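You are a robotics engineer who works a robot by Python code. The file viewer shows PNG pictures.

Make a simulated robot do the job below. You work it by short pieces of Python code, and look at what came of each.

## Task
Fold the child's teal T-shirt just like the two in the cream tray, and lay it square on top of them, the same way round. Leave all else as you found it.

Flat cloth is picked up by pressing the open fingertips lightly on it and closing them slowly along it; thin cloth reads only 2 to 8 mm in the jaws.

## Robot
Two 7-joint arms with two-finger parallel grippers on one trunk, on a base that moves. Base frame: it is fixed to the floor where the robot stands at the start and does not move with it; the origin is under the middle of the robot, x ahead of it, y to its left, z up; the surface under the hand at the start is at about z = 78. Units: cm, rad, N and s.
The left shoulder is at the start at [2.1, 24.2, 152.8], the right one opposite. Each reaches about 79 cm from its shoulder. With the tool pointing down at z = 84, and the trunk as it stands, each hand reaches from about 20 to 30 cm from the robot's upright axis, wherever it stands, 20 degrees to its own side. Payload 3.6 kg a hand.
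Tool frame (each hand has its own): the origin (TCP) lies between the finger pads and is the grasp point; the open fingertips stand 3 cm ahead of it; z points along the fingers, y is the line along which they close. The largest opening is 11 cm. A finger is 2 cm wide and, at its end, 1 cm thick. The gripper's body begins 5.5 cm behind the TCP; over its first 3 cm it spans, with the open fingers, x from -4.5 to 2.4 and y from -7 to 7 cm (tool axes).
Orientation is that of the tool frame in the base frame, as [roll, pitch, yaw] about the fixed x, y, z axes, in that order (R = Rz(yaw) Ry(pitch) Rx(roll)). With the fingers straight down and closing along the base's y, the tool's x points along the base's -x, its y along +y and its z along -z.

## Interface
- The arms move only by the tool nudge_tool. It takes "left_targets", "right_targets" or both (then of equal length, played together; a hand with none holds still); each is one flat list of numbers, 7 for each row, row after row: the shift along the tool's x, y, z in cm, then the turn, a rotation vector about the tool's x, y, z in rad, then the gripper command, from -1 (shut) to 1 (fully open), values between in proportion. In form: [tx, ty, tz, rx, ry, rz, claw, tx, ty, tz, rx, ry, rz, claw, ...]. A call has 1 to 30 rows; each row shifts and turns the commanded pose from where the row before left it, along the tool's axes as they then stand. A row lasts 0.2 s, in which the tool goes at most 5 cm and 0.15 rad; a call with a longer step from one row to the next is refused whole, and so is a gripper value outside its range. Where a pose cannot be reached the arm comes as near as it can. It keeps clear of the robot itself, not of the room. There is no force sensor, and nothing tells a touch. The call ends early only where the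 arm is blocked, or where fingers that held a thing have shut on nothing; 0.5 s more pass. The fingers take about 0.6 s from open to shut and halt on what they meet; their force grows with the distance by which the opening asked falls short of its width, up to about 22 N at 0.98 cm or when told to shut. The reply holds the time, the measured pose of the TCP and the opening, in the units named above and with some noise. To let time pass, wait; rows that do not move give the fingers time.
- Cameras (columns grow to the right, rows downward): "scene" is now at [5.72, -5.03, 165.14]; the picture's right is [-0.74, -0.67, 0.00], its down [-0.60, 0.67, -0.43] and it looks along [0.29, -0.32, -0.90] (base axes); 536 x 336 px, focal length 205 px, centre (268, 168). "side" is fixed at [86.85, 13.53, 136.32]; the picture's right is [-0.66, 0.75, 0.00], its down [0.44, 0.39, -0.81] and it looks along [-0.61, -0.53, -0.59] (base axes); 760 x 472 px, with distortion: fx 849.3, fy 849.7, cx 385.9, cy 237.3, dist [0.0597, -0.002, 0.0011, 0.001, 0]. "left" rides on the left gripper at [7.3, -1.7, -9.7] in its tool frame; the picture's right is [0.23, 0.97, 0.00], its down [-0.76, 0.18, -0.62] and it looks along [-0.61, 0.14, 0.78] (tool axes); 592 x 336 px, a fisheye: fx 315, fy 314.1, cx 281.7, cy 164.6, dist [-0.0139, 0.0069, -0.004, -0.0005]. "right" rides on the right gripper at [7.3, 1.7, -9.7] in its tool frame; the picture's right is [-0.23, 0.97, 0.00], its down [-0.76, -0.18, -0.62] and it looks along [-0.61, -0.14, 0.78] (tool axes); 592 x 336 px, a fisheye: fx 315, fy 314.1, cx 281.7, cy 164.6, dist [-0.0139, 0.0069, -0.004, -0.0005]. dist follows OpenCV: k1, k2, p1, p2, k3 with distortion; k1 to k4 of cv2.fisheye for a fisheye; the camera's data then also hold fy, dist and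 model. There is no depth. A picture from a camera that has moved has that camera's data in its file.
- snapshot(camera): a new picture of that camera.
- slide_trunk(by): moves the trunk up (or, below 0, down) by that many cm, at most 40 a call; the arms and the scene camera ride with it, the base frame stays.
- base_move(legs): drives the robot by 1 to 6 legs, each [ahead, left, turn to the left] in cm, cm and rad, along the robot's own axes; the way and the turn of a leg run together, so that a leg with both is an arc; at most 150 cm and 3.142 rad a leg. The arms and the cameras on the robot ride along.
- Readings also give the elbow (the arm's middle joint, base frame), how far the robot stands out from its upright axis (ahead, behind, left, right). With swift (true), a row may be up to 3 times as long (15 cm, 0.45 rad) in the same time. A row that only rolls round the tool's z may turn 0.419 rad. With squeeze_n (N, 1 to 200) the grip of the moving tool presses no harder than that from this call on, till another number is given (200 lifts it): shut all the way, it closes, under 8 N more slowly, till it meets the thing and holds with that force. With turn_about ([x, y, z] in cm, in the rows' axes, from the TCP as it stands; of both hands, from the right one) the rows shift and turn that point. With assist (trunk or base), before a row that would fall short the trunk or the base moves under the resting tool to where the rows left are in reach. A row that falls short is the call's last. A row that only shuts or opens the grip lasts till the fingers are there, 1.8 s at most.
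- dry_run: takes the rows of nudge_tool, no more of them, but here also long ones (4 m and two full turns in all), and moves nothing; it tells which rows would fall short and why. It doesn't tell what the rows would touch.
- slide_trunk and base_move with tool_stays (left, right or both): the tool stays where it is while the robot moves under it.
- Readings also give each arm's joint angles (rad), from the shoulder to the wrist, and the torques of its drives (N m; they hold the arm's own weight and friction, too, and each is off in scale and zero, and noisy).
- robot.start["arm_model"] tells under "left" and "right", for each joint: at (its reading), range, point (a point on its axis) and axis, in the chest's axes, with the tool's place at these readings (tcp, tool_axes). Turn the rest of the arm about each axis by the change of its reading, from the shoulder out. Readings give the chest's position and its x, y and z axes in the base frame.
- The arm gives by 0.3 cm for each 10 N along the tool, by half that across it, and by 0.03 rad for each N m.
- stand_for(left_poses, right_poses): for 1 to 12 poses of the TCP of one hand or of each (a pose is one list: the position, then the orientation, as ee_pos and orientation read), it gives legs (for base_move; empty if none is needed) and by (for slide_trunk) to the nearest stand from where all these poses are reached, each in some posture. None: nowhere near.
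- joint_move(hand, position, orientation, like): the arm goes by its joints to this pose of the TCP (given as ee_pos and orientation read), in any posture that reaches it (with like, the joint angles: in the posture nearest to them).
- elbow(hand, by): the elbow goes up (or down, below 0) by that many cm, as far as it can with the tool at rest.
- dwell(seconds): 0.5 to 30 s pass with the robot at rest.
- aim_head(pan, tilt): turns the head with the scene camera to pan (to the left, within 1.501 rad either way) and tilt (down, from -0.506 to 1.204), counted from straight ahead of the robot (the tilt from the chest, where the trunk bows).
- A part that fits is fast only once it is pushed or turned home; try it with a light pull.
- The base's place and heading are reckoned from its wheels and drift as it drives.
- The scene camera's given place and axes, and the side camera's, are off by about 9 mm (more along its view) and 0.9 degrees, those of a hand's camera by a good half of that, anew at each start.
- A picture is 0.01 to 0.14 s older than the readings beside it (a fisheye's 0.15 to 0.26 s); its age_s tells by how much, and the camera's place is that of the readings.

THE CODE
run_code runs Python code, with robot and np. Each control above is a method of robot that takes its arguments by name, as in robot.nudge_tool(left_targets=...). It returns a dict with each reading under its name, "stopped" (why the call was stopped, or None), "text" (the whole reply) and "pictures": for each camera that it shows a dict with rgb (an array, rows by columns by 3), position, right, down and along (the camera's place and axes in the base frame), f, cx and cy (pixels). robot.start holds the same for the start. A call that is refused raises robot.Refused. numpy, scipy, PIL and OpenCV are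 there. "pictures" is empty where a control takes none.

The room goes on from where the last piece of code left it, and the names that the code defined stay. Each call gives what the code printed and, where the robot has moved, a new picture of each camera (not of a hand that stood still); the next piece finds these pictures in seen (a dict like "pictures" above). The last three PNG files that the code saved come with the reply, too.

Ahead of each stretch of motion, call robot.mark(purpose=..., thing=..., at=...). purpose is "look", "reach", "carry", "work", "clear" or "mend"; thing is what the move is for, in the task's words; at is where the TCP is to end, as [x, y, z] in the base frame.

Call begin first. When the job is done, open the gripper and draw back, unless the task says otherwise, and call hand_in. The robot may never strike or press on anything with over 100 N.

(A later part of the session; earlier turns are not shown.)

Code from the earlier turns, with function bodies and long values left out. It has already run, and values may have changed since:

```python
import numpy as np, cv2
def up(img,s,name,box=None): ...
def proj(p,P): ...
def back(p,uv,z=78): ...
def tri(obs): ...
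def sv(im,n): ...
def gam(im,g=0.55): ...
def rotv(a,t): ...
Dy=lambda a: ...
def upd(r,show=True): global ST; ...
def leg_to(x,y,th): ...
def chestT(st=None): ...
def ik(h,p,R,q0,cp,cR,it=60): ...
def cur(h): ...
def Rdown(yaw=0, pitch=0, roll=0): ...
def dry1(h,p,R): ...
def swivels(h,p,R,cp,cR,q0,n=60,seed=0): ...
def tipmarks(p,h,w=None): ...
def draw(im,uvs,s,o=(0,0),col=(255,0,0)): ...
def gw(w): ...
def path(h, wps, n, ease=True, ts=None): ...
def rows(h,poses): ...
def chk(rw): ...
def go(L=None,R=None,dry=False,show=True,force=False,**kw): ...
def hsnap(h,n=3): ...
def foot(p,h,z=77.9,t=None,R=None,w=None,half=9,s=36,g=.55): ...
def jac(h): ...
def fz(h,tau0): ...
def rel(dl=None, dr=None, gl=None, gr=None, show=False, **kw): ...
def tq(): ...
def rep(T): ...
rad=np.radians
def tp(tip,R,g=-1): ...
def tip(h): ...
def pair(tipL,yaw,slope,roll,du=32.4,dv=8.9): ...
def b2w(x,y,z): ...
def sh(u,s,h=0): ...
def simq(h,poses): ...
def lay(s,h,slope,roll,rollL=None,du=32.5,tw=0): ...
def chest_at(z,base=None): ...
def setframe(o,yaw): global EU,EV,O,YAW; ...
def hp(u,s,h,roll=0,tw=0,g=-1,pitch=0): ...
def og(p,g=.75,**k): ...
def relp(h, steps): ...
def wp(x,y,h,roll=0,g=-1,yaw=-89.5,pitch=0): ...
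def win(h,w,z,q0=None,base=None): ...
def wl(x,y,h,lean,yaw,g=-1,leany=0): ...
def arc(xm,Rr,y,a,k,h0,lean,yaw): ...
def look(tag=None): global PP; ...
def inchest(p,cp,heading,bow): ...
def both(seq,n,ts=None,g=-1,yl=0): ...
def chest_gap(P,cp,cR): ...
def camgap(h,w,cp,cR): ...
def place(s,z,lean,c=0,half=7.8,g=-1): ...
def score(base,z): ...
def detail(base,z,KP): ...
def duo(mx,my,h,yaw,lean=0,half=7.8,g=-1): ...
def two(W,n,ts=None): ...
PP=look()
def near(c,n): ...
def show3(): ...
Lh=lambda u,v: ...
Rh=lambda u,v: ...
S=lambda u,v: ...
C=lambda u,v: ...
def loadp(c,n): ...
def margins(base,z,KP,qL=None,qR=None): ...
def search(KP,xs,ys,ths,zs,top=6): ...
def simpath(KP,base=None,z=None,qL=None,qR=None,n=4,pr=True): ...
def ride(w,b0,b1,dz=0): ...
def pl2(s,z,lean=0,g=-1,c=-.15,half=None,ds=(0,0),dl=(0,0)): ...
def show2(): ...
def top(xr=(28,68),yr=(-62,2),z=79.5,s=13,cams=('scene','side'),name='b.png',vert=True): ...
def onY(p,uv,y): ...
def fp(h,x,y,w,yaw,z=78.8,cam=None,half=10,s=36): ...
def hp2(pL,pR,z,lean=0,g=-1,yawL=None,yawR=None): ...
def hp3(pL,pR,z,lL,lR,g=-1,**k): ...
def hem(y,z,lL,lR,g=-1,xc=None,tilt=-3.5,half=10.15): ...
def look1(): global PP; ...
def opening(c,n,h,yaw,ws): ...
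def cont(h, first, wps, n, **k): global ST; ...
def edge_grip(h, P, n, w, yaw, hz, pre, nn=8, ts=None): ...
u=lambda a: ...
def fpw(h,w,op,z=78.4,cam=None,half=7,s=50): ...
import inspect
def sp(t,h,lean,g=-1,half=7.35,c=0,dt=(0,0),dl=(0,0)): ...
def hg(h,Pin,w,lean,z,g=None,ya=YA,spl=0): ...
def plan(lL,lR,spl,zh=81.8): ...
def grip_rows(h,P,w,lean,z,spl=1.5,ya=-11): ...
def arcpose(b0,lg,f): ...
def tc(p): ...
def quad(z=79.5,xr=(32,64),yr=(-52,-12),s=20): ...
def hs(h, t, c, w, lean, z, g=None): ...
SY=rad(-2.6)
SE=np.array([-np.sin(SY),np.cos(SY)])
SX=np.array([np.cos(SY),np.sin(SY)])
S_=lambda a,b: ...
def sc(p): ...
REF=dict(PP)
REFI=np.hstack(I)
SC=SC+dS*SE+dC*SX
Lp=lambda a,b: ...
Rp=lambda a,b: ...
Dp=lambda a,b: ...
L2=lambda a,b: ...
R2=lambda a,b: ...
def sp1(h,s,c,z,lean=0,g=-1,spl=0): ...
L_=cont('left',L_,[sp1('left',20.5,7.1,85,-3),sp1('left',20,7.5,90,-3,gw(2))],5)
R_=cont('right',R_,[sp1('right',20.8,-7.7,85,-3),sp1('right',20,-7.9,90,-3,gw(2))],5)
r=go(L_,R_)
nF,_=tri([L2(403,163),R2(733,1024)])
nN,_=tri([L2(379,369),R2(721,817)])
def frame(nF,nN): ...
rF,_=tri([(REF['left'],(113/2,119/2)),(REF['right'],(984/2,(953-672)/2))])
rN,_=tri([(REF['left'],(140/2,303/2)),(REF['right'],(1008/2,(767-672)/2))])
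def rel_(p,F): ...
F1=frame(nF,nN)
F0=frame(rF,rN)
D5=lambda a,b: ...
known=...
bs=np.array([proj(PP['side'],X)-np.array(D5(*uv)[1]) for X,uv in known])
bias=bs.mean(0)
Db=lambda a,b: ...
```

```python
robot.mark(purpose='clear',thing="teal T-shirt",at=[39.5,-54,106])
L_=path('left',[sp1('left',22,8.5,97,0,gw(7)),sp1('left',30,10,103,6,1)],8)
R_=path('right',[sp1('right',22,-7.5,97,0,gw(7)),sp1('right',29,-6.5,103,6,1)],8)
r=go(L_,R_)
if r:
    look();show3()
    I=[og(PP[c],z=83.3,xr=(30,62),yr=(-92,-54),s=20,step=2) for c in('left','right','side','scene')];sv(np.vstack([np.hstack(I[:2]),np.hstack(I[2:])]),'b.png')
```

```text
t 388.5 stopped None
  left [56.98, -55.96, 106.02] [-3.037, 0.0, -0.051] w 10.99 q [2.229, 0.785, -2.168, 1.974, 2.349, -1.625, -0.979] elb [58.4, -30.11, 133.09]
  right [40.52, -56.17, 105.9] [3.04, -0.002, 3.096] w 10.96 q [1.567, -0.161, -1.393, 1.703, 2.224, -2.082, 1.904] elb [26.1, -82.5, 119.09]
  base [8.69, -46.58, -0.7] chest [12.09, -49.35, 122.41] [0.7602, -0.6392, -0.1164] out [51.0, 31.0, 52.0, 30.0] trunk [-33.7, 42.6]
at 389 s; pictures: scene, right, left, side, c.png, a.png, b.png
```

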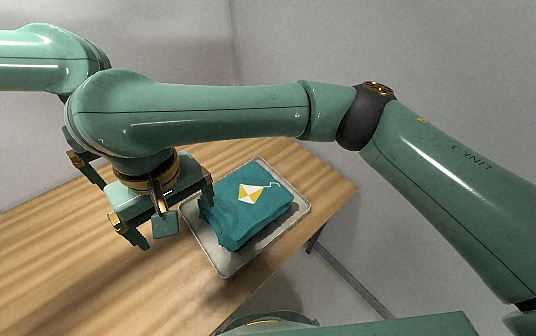

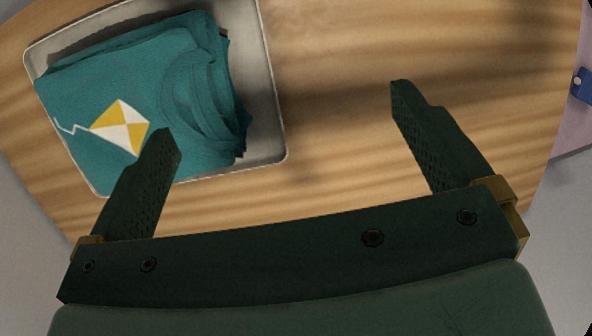

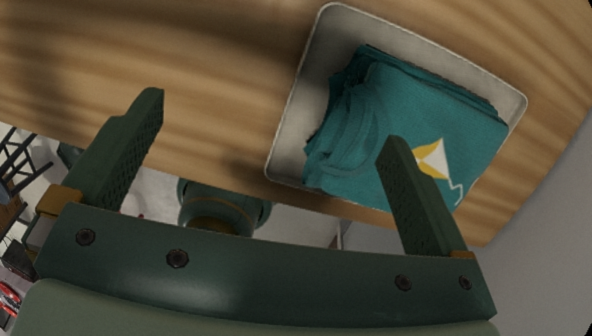

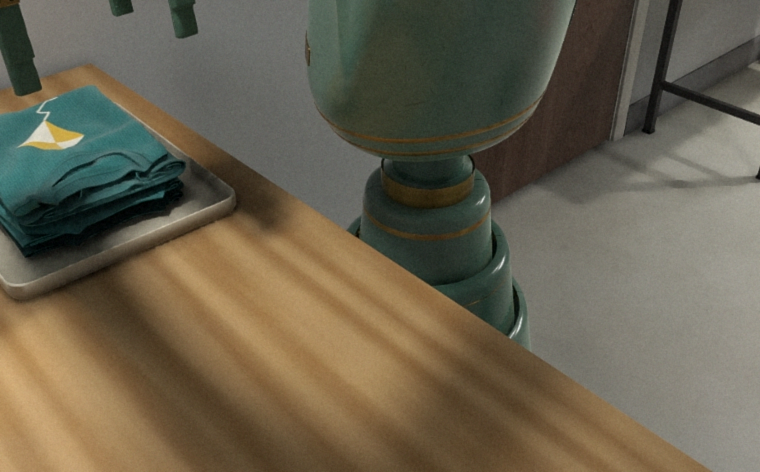

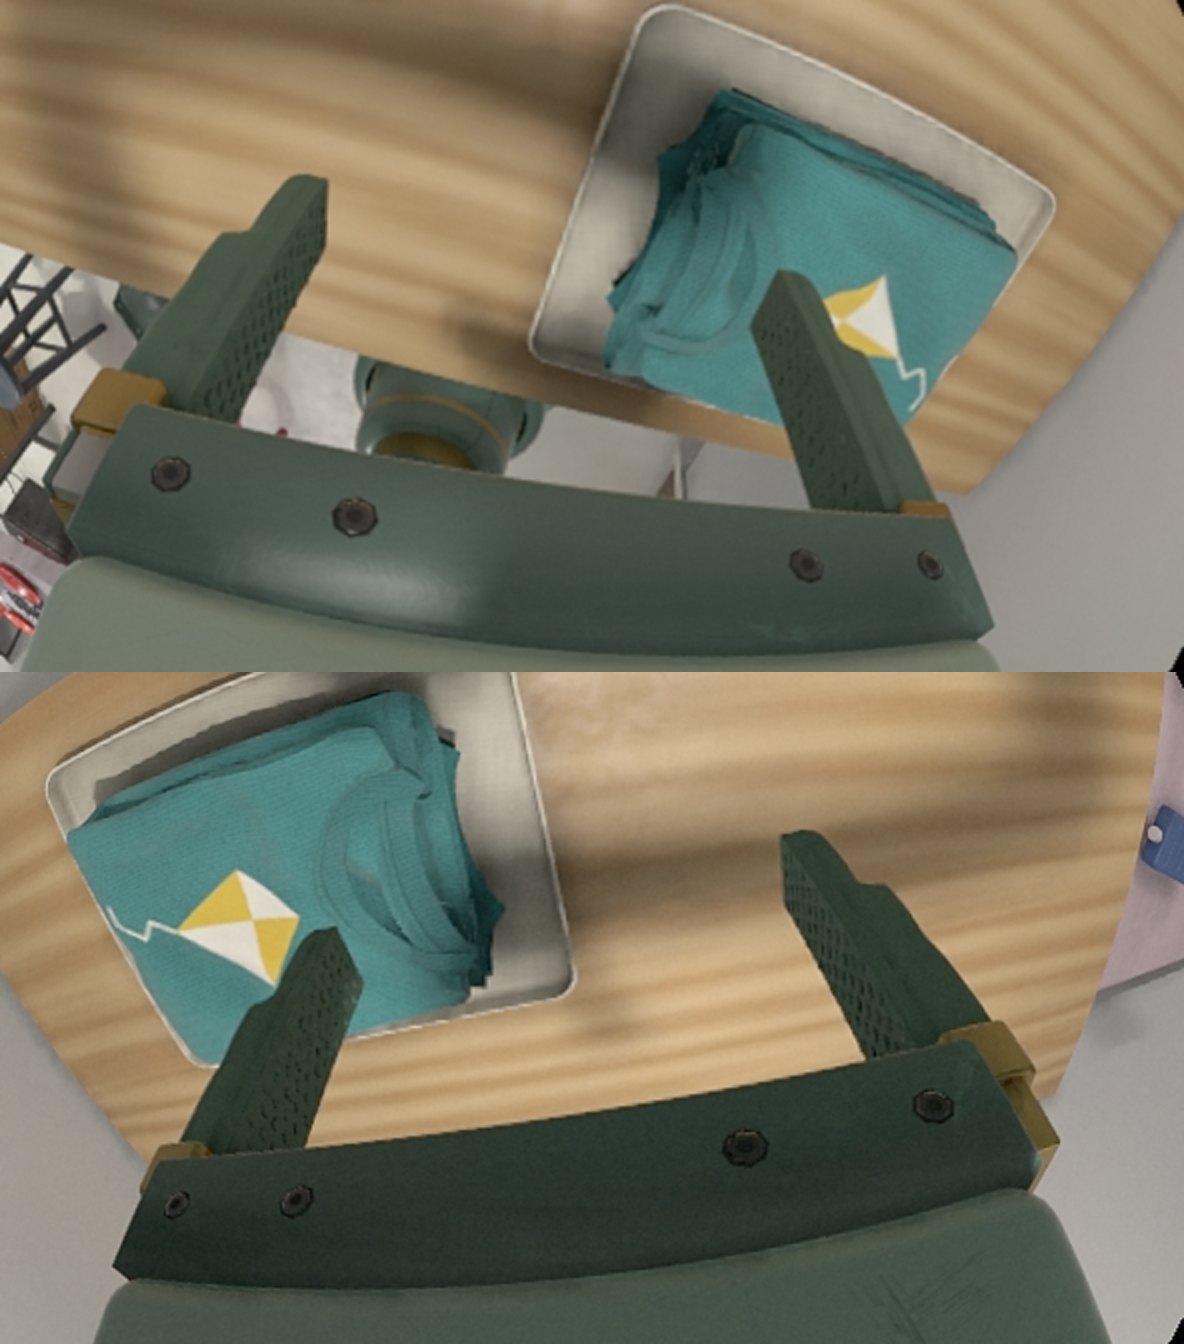

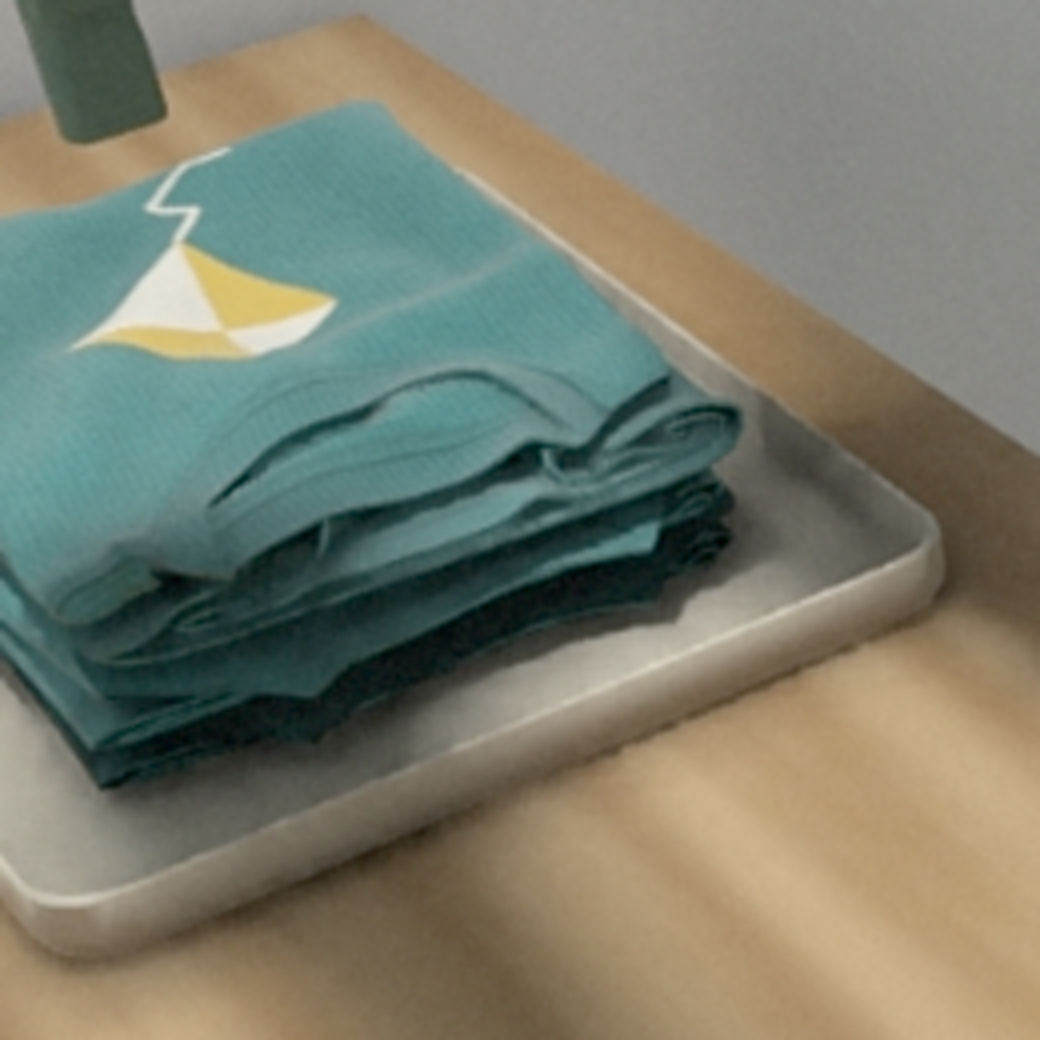

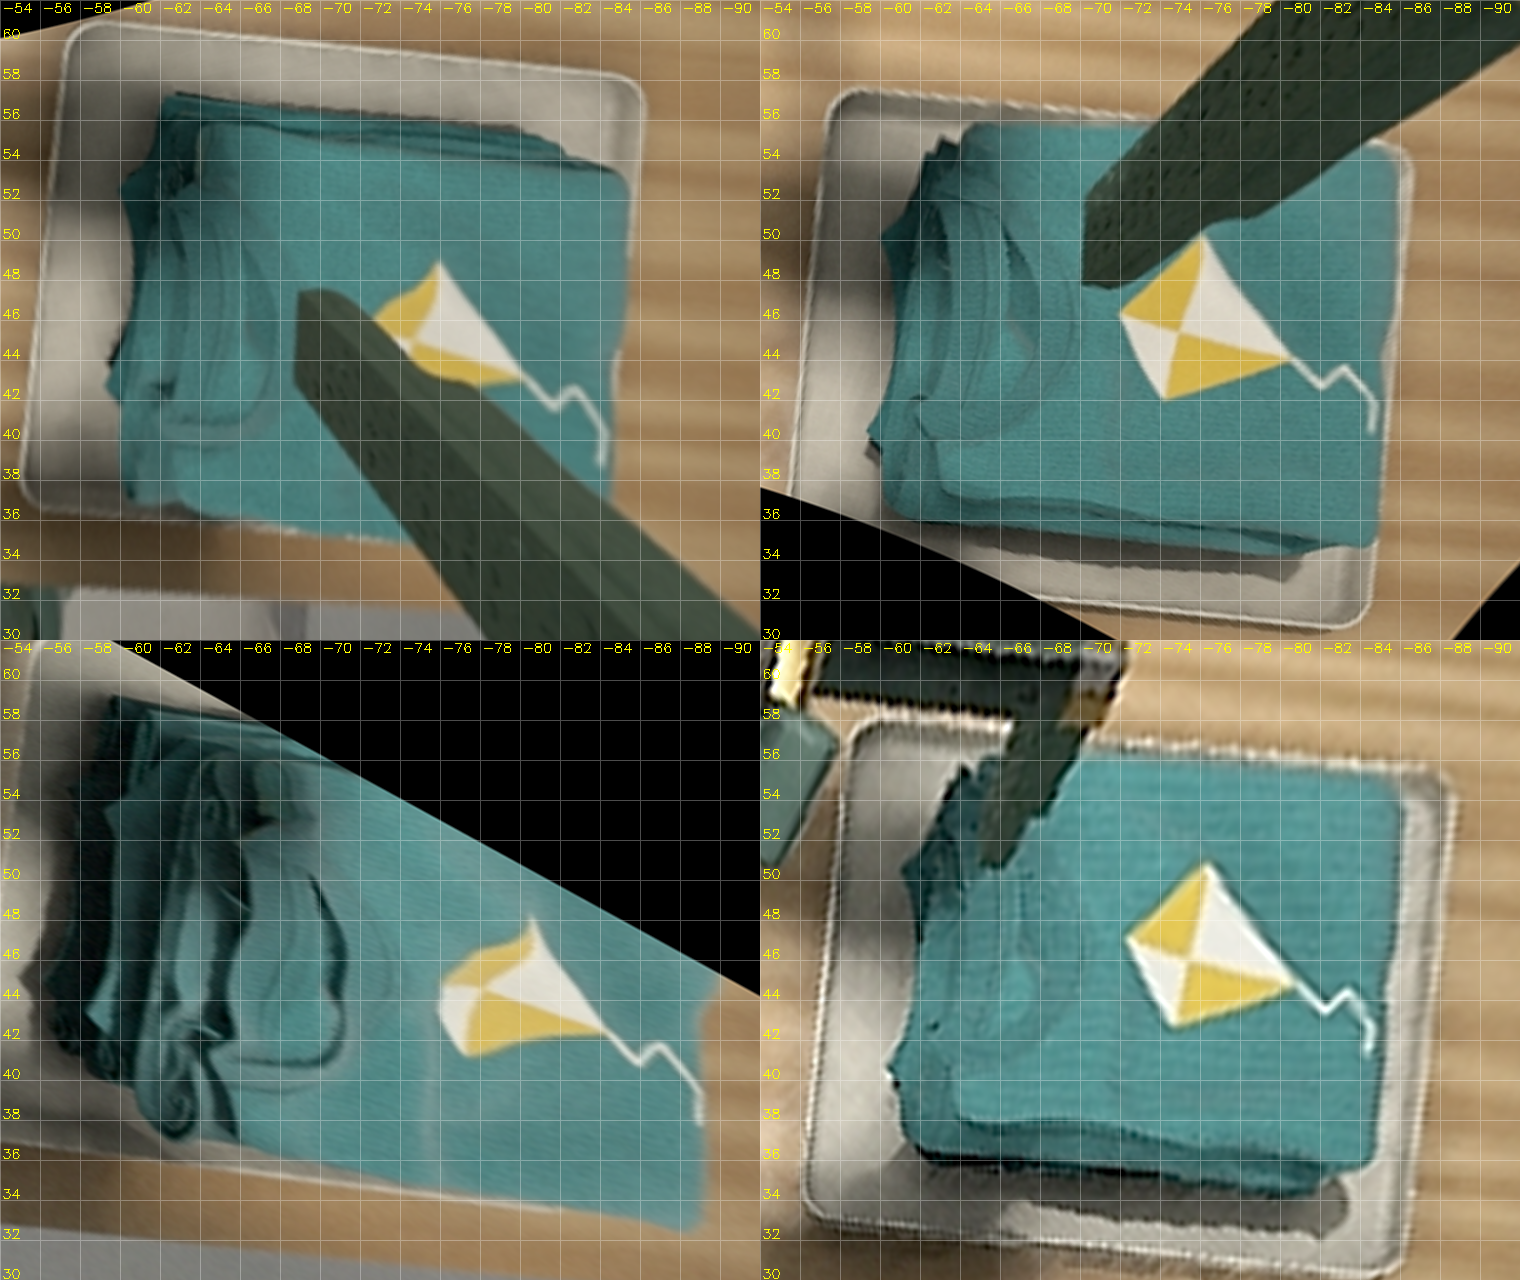

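Request:
hand_in()

```text
Handed in.
```

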